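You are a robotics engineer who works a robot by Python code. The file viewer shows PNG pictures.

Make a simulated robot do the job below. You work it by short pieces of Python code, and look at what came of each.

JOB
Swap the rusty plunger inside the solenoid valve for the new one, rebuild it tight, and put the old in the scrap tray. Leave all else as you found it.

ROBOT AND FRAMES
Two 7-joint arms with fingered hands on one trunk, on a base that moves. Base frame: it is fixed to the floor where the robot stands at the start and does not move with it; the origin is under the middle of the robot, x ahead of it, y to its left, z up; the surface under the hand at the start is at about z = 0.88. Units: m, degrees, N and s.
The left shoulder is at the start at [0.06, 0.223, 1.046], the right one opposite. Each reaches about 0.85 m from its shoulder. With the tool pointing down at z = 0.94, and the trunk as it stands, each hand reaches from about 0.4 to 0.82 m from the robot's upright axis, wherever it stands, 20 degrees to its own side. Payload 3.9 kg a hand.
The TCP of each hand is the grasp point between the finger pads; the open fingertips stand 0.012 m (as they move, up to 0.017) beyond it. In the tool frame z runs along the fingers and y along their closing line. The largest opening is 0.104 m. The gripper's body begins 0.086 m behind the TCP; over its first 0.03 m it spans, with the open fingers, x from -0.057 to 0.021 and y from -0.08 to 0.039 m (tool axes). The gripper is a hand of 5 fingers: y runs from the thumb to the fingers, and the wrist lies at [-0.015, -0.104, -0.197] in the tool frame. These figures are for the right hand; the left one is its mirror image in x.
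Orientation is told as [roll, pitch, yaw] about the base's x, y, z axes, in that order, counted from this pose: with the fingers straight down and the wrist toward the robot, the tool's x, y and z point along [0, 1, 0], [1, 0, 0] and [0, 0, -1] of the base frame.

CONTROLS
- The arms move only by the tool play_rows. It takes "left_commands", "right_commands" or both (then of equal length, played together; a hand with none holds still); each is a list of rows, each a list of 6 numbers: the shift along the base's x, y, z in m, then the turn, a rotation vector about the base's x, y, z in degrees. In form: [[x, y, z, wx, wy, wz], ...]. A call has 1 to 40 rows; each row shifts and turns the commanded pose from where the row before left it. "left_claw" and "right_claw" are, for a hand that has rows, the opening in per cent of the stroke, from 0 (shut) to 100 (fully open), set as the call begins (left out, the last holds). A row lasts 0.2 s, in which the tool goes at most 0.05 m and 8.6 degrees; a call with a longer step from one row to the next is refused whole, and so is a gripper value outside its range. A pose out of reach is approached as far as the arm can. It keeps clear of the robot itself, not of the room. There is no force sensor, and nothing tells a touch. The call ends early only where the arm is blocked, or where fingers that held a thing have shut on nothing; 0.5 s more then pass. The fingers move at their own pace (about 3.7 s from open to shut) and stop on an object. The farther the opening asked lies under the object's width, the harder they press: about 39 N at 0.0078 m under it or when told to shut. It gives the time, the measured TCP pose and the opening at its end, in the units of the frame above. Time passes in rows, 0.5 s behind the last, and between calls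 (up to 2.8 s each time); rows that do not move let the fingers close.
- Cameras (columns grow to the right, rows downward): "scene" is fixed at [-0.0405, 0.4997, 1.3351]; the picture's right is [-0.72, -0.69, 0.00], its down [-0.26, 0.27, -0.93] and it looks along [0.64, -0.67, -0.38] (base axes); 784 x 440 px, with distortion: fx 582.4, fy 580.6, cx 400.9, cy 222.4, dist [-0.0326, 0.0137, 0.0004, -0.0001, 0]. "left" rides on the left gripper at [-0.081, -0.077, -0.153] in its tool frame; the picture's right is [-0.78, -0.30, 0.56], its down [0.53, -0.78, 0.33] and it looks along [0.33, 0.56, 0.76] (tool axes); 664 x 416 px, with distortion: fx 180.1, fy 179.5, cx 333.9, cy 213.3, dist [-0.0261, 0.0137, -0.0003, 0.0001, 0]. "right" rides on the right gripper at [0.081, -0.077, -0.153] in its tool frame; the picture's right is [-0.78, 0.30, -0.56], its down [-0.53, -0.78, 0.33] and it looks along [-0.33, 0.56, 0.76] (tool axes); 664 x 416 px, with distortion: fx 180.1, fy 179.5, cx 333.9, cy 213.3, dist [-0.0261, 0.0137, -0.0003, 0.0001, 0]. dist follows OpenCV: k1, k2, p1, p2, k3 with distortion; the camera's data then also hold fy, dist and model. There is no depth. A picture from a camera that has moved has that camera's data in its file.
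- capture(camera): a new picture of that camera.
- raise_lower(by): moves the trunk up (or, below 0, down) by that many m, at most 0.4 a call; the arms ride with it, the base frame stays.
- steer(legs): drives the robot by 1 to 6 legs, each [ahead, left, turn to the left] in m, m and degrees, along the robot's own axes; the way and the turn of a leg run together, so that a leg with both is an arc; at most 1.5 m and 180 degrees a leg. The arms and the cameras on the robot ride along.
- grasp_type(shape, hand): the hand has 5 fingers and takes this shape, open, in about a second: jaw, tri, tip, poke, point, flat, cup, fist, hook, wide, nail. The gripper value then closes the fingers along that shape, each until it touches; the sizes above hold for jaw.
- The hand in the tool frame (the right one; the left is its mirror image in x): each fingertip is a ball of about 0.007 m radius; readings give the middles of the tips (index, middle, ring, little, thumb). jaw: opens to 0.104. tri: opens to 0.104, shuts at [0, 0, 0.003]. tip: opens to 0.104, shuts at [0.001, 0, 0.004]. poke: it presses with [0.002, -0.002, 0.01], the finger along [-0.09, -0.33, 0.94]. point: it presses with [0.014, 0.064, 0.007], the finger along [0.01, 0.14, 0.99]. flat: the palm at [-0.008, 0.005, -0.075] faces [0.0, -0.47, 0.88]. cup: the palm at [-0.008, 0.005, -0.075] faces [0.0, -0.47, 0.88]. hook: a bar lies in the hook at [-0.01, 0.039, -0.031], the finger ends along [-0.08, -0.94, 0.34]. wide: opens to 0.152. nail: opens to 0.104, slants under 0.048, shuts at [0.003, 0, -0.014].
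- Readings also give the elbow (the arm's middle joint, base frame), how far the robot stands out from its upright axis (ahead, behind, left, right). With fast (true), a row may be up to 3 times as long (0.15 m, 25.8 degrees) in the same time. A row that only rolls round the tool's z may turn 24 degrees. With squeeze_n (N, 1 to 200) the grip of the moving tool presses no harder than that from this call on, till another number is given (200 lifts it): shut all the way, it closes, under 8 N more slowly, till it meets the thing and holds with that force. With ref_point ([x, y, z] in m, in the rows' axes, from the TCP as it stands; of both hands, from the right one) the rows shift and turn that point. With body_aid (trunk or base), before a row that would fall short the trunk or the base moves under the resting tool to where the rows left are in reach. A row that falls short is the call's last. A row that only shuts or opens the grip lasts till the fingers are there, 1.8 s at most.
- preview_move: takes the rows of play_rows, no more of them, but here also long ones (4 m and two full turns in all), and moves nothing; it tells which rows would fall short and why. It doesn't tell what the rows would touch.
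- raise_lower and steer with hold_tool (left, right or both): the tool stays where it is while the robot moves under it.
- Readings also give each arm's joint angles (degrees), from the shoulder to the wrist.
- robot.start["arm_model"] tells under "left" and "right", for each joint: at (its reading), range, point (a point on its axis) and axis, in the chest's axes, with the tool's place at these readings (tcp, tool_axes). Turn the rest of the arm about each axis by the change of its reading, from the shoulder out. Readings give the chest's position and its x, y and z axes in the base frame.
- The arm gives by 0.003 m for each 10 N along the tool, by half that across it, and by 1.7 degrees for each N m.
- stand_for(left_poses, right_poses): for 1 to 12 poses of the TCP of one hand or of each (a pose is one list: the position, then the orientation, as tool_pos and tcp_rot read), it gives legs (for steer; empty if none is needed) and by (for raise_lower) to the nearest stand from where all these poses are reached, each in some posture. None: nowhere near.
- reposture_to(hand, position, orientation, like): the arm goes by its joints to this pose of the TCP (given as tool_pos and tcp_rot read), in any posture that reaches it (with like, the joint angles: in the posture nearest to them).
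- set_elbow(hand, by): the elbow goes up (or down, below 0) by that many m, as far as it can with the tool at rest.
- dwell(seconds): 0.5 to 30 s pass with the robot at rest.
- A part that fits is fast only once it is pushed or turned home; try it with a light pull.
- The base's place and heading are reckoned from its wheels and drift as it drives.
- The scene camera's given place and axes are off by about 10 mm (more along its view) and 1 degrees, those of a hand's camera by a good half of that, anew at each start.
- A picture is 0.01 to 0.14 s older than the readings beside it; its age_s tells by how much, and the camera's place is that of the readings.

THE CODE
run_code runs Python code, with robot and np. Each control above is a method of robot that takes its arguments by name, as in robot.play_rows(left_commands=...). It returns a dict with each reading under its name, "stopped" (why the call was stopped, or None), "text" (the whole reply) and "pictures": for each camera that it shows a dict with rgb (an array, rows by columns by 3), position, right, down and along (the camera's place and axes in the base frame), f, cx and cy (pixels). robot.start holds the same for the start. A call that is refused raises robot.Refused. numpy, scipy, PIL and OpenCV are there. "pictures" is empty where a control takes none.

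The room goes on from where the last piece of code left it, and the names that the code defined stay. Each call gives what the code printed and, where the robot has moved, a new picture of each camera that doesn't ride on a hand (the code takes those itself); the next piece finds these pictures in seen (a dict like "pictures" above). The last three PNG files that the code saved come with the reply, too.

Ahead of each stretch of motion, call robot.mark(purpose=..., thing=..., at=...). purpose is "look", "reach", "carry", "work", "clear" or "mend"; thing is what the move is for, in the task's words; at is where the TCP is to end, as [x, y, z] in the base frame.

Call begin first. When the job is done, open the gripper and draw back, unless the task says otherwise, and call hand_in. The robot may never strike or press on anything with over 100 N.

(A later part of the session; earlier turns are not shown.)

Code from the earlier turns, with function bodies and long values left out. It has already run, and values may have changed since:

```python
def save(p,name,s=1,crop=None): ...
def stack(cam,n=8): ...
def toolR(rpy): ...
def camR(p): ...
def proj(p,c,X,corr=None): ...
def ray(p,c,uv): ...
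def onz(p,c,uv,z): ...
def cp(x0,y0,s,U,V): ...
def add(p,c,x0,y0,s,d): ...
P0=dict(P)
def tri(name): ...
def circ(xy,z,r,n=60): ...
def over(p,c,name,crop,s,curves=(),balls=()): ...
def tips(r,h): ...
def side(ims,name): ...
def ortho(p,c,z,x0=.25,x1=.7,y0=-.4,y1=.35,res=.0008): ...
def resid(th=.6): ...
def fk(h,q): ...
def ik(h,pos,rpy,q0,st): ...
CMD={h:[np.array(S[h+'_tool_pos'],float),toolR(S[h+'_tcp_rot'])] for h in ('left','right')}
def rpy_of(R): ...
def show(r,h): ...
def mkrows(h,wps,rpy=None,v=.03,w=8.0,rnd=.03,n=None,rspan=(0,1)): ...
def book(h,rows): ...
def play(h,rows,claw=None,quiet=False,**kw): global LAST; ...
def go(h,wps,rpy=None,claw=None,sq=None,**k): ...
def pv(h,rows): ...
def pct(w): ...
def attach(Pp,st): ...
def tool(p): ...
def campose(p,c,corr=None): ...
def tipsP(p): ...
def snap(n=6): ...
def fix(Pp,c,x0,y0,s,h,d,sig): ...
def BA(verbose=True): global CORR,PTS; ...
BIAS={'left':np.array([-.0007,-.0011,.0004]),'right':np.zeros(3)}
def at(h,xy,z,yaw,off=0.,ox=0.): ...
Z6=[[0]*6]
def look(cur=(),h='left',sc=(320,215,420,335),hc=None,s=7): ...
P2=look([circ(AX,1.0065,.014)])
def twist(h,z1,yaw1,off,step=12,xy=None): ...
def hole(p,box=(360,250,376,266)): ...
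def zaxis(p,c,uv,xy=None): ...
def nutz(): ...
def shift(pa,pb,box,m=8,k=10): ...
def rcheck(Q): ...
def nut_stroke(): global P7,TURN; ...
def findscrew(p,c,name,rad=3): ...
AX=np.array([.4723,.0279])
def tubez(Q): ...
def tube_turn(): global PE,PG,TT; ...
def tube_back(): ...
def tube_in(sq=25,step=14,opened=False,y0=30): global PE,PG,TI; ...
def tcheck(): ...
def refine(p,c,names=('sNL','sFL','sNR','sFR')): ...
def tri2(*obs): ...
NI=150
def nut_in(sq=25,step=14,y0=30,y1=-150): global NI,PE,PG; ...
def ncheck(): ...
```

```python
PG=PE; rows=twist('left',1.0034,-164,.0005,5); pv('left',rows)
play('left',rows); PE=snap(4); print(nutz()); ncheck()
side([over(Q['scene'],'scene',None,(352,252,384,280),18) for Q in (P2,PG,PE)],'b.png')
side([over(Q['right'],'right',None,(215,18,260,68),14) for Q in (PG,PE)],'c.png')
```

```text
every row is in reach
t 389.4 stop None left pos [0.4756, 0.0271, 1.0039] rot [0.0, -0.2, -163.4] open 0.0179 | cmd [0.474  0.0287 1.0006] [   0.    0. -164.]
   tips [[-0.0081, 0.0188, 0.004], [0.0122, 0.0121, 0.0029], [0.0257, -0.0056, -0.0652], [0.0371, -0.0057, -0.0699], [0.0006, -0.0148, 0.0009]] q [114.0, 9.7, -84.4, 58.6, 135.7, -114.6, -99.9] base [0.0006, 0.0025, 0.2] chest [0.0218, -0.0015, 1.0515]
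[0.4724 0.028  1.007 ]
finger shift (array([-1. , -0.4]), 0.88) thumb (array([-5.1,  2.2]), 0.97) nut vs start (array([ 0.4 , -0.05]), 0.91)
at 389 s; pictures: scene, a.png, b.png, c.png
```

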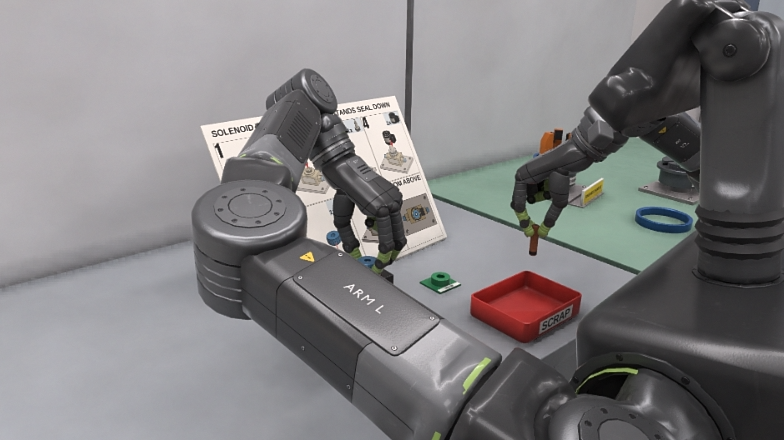

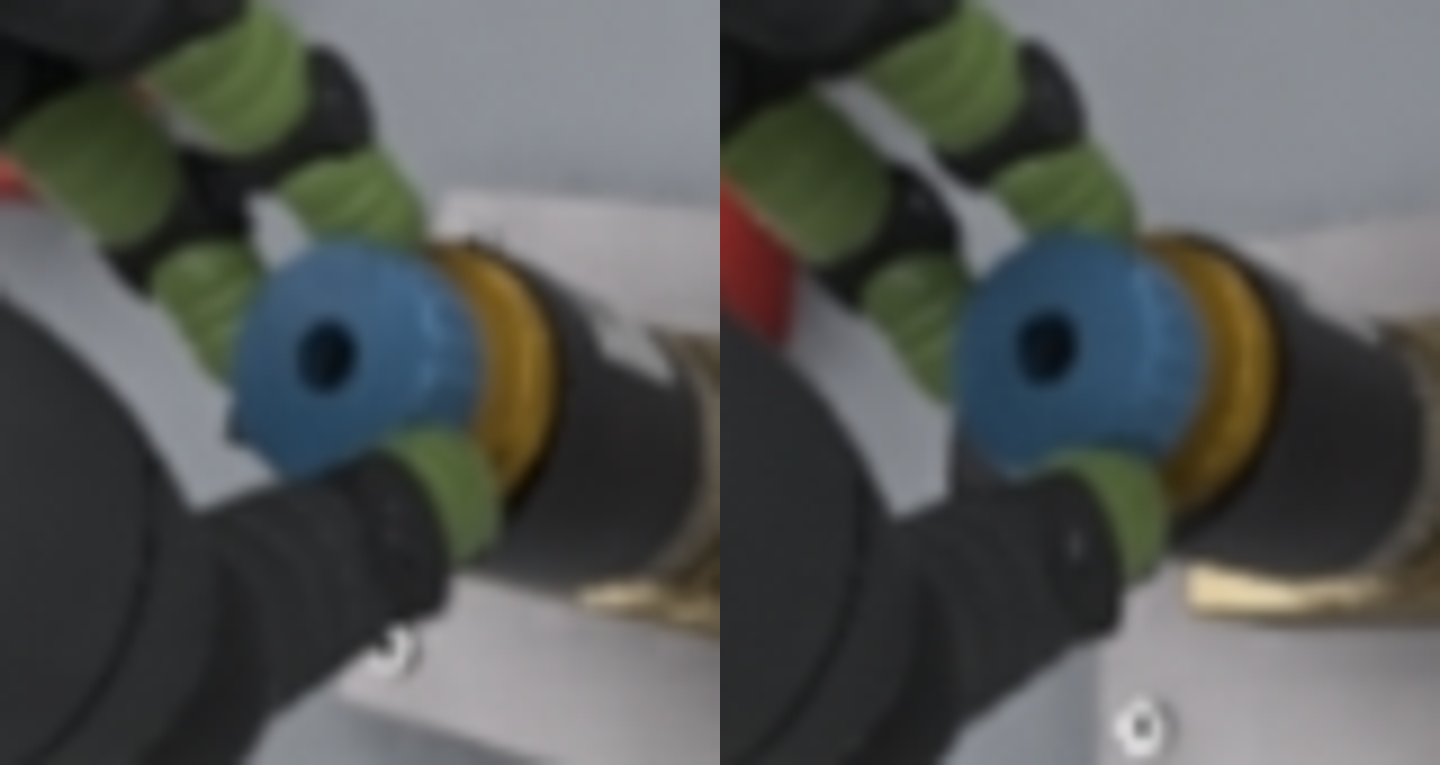

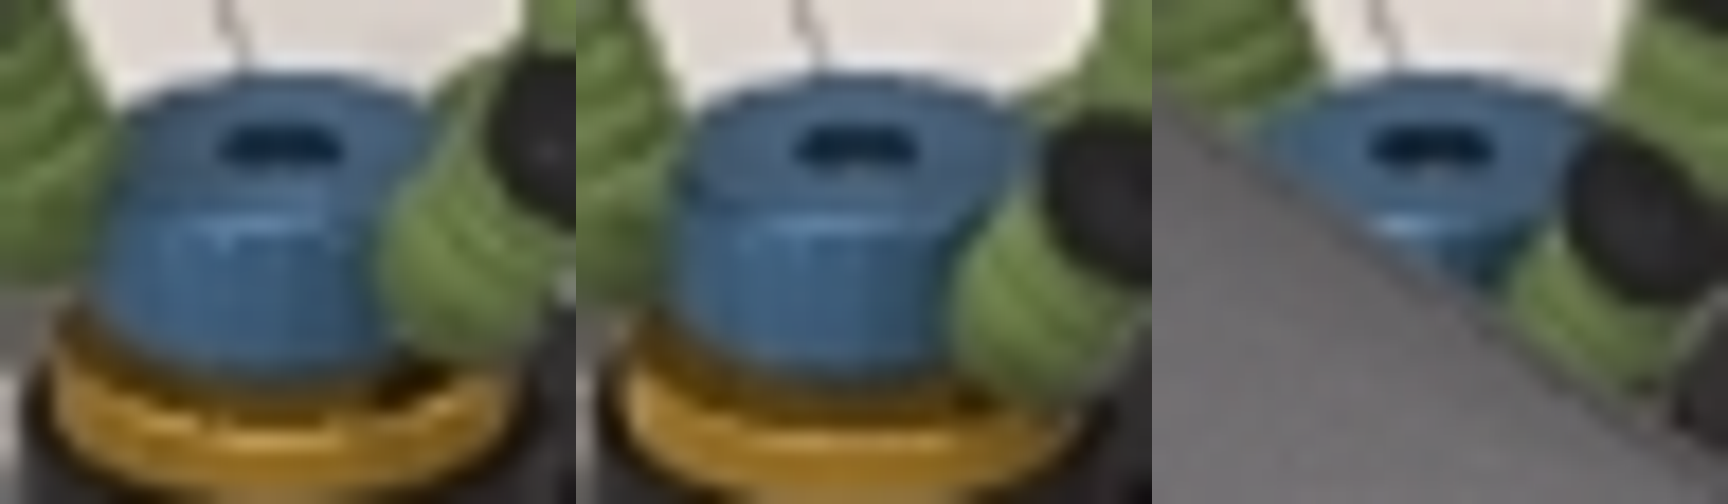

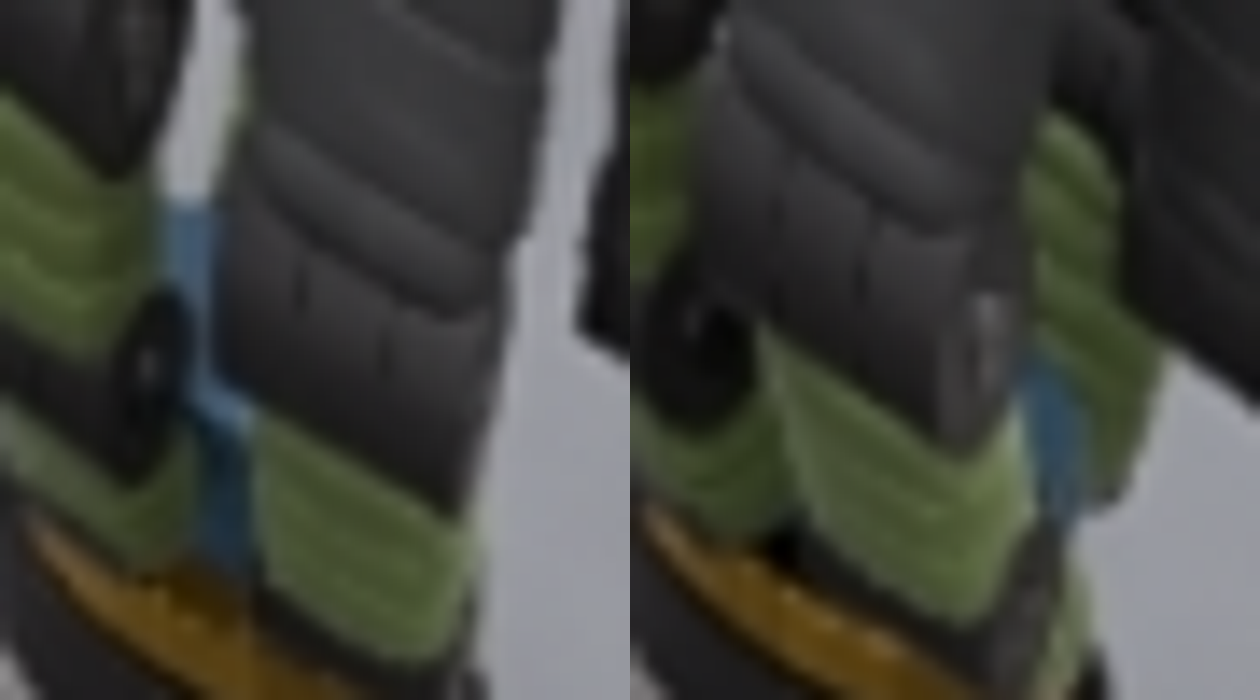

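```python
robot.mark(purpose='clear',thing='rebuilt solenoid valve',at=[.48,.29,1.03])
play('left',Z6,pct(.05))
c=CMD['left'][0]
rows=mkrows('left',[c+[0,0,.055],[.48,.29,1.03]],[0,0,-60],v=.024,w=8.5,rnd=.03,rspan=(.08,1)); pv('left',rows)
play('left',rows,70)
PF=snap()
print(zaxis(PF['scene'],'scene',hole(PF['scene'])),zaxis(P0['scene'],'scene',hole(P0['scene'])))
print('nut',shift(P0['scene'],PF['scene'],(355,254,380,272),4,20),'coil',shift(P0['scene'],PF['scene'],(352,278,395,308),4,20))
side([over(Q['scene'],'scene',None,(325,245,410,355),8) for Q in (P0,PF)],'b.png')
rows=mkrows('right',[[.365,-.19,.95],[.365,-.19,.9235]],[30,0,5],v=.012,w=5,rnd=.02,rspan=(0,.75)); pv('right',rows); print(len(rows))
```

```text
t 391.1 stop None left pos [0.4747, 0.0283, 1.0028] rot [-0.1, -0.1, -163.8] open 0.0502 | cmd [0.474  0.0287 1.0006] [   0.    0. -164.]
   tips [[-0.01, 0.0317, 0.0034], [0.0091, 0.0321, 0.0039], [0.0244, -0.0072, -0.0563], [0.0371, -0.0066, -0.0638], [-0.0004, -0.0333, 0.0026]] q [114.0, 9.6, -84.5, 58.6, 135.5, -114.8, -100.3] base [0.0006, 0.0025, 0.2] chest [0.0214, -0.0012, 1.0514]
every row is in reach
t 395.3 stop None left pos [0.4785, 0.2901, 1.0334] rot [-0.4, -0.1, -60.3] open 0.0723 | cmd [0.48 0.29 1.03] [  0.   0. -60.]
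   tips [[-0.0092, 0.0431, 0.0035], [0.0092, 0.0427, 0.0041], [0.025, -0.0073, -0.055], [0.036, -0.0084, -0.0616], [-0.0003, -0.0437, 0.0023]] q [134.6, 66.3, -101.7, 95.2, 124.3, -76.4, -29.2] base [0.0006, 0.0025, 0.2] chest [0.0212, -0.0007, 1.0525]
[0.4722 0.0278 1.0069] [0.4722 0.0278 1.0069]
nut (array([0., 0.]), 1.0) coil (array([-0.4,  0.1]), 0.98)
right hand would fall short: row 10 (row 10: joint 4 at its end (1 is at the shoulder); short by 0.008 m and 0.0 degrees; the last pose is in reach with the trunk moved by 0.05 m; with body_aid the robot looks for a place from which the rows are in reach)
11
at 395 s; pictures: scene, b.png
```

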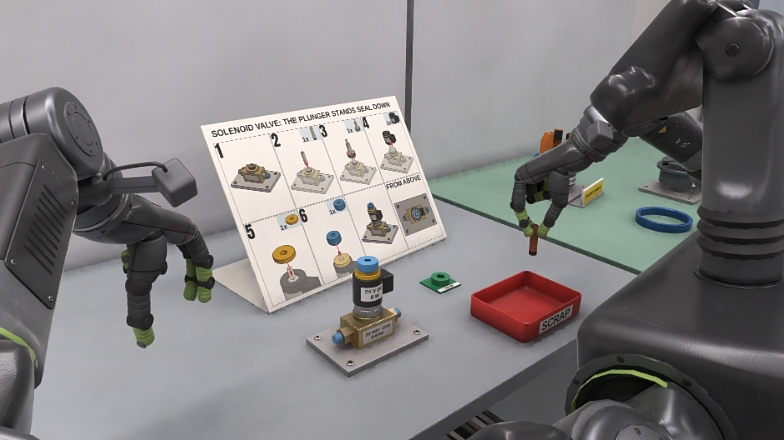

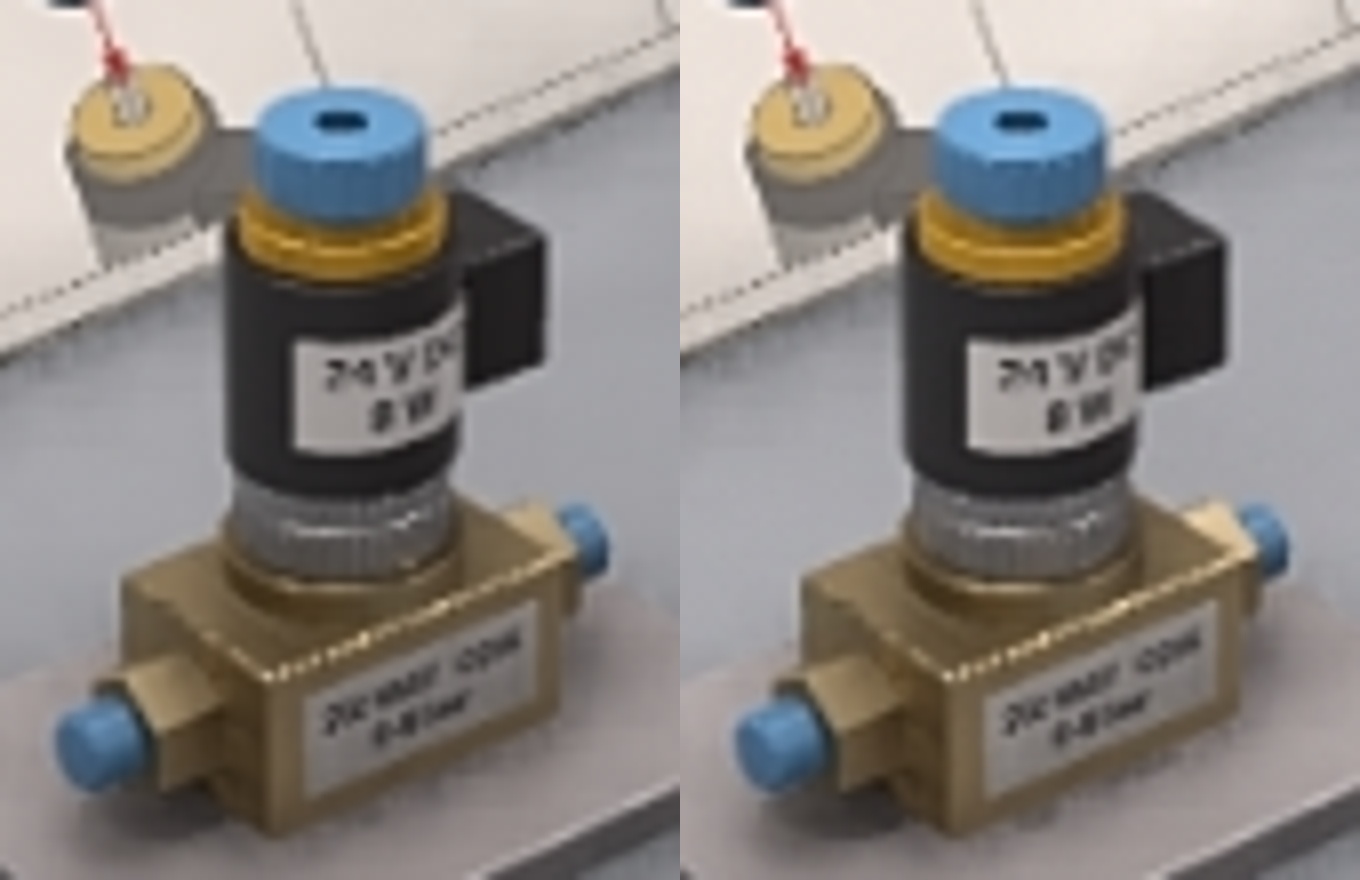

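```python
rows=mkrows('right',[[.362,-.187,.95],[.362,-.187,.9225]],[30,0,30],v=.012,w=6,rnd=.02,rspan=(0,.75))
t=robot.preview_move(right_commands=rows.tolist())['text']; print(t)
assert t.startswith('every row')
robot.mark(purpose='carry',thing='rusty plunger: put it in the scrap tray',at=[.361,-.187,.923])
play('right',rows)
Q=look(h='right',sc=(465,230,590,350),s=6)
```

```text
every row is in reach
right fingertips at the last pose, as now bent (base frame): [[0.362, -0.175, 0.925], [0.369, -0.189, 0.916], [0.383, -0.236, 0.968], [0.389, -0.248, 0.966], [0.351, -0.191, 0.921]]
t 397.6 stop None right pos [0.36, -0.1861, 0.9239] rot [30.0, -0.2, 30.0] open 0.0029 | cmd [ 0.362  -0.187   0.9225] [30.  0. 30.]
   tips [[0.009, 0.0062, 0.0047], [-0.0091, 0.0059, 0.004], [-0.025, -0.0047, -0.0653], [-0.0372, -0.0055, -0.0705], [0.0004, -0.0104, 0.003]] q [79.3, 83.8, -59.1, 132.6, -71.5, 54.4, -154.3] base [0.0006, 0.0025, 0.2] chest [0.0211, -0.001, 1.0525]
tool [ 0.3613 -0.1853  0.924 ] minus cmd [-0.0007  0.0017  0.0015]
at 398 s; pictures: scene, a.png
```

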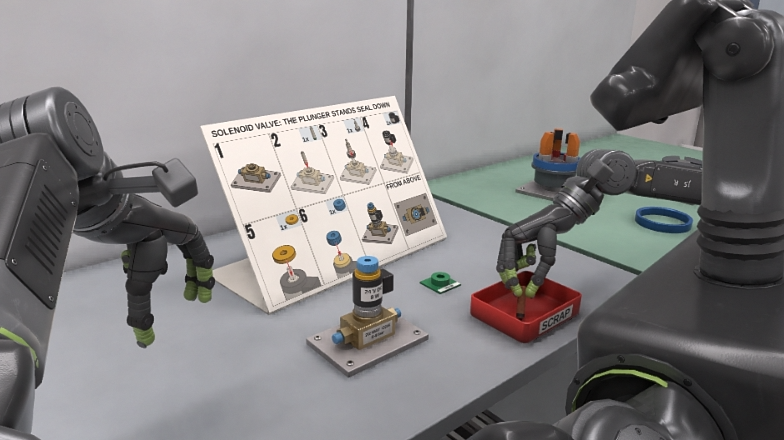

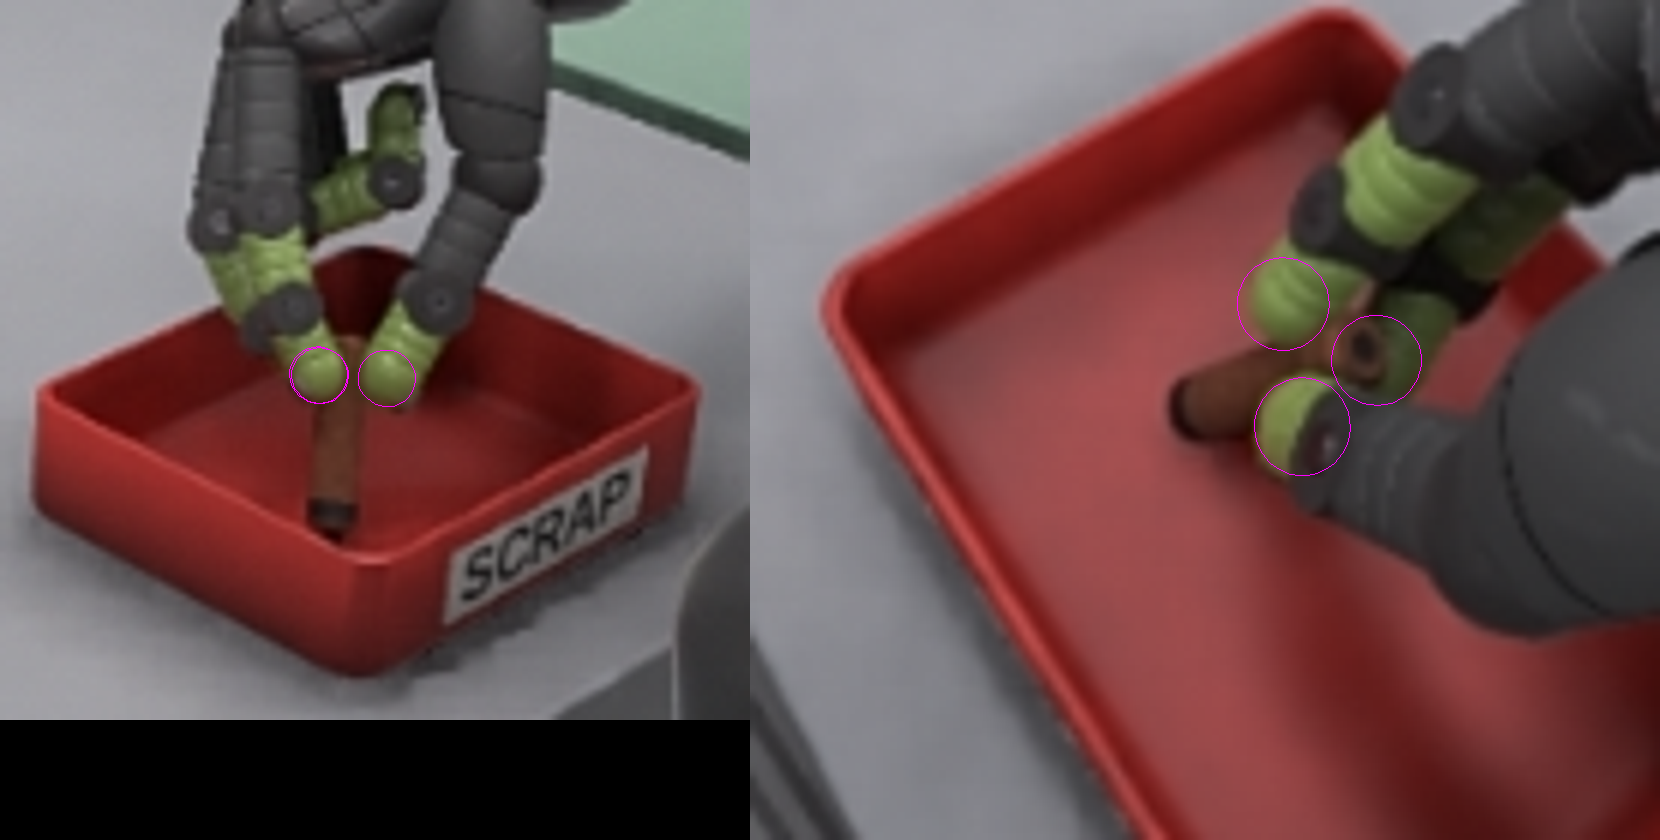

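```python
robot.mark(purpose='clear',thing='rusty plunger in the scrap tray',at=[.43,-.23,1.06])
play('right',Z6,pct(.028))
c=CMD['right'][0]
rows=mkrows('right',[c+[.004,-.004,.06],[.43,-.23,1.06]],[0,0,10],v=.02,w=7,rnd=.03,rspan=(.2,1)); pv('right',rows)
play('right',rows,70)
PZ=snap()
side([over(Q['scene'],'scene',None,(300,240,600,385),2.8) for Q in (P0,PZ)],'a.png'); save(PZ['right'],'b.png',2)
for n,b in dict(nut=(355,254,380,272),plate=(305,330,430,378),holder=(418,279,462,295),tray=(535,308,582,340),card=(300,100,400,200)).items(): print(n,shift(P0['scene'] if n!='card' else PF['scene'],PZ['scene'],b,5))
```

```text
t 399.4 stop None right pos [0.3601, -0.1862, 0.9242] rot [29.8, -0.2, 29.9] open 0.0275 | cmd [ 0.362  -0.187   0.9225] [30.  0. 30.]
   tips [[0.009, 0.0211, 0.0036], [-0.0093, 0.021, 0.0039], [-0.0245, -0.0057, -0.0573], [-0.036, -0.0078, -0.0617], [-0.0001, -0.0229, 0.0031]] q [79.4, 83.8, -59.1, 132.6, -71.5, 54.5, -154.2] base [0.0006, 0.0025, 0.2] chest [0.021, -0.0009, 1.0525]
every row is in reach
t 402.1 stop None right pos [0.4269, -0.23, 1.0607] rot [0.0, 0.1, 9.8] open 0.0742 | cmd [ 0.43 -0.23  1.06] [-0.  0. 10.]
   tips [[0.0093, 0.0424, 0.0042], [-0.0087, 0.0431, 0.0043], [-0.0251, -0.0068, -0.0549], [-0.036, -0.0078, -0.0617], [-0.0005, -0.045, 0.0026]] q [111.3, 59.6, -56.6, 121.3, -91.9, 101.0, -129.8] base [0.0006, 0.0025, 0.2] chest [0.0227, -0.0002, 1.0516]
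nut (array([0., 0.]), 1.0)
plate (array([0., 0.]), 0.99)
holder (array([0., 0.]), 1.0)
tray (array([0., 0.]), 0.96)
card (array([0., 0.]), 1.0)
at 402 s; pictures: scene, a.png, b.png
```

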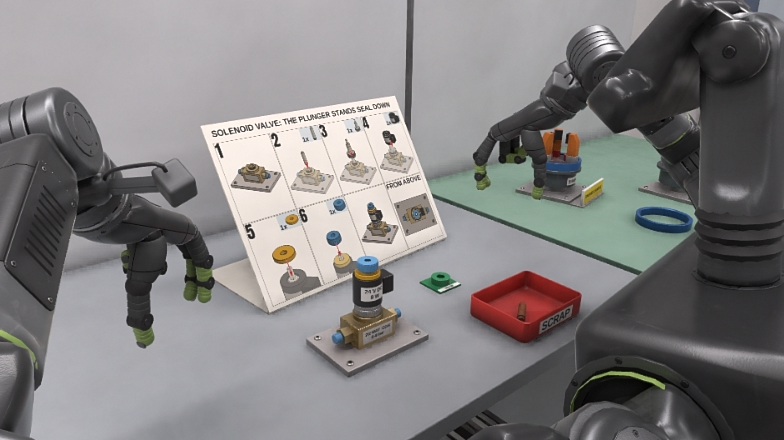

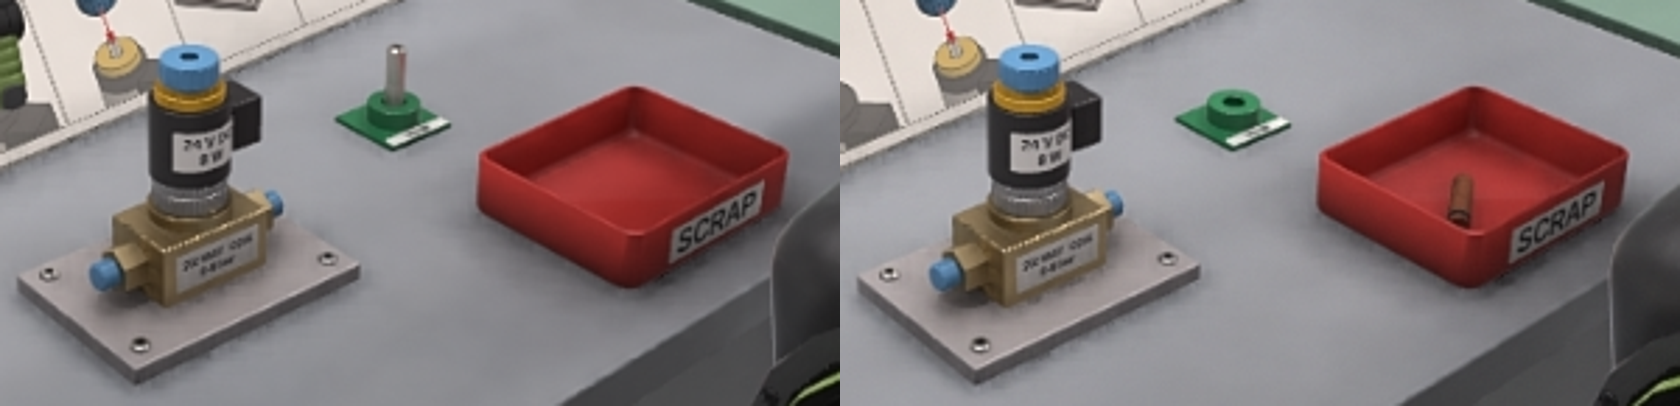

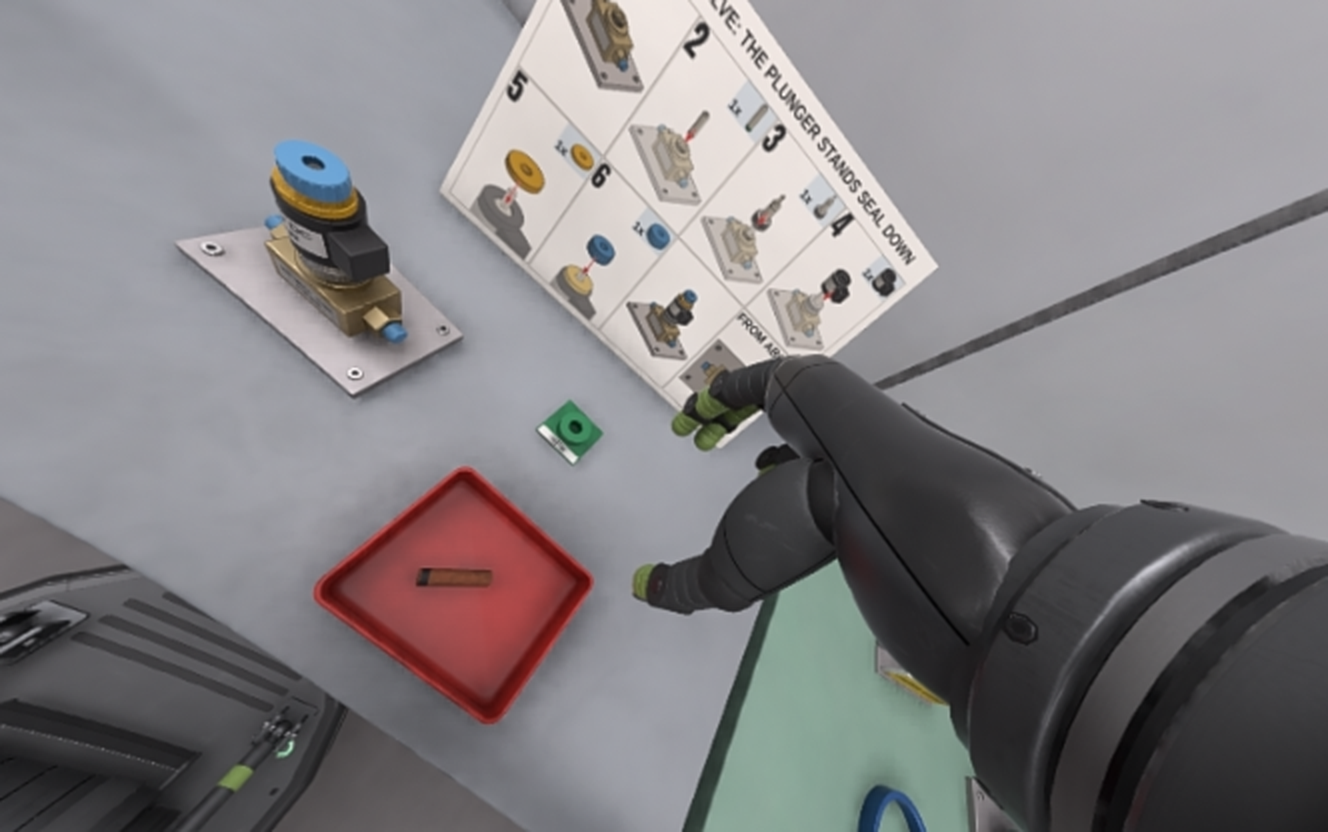

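Request:
hand_in()

```text
Handed in.
```

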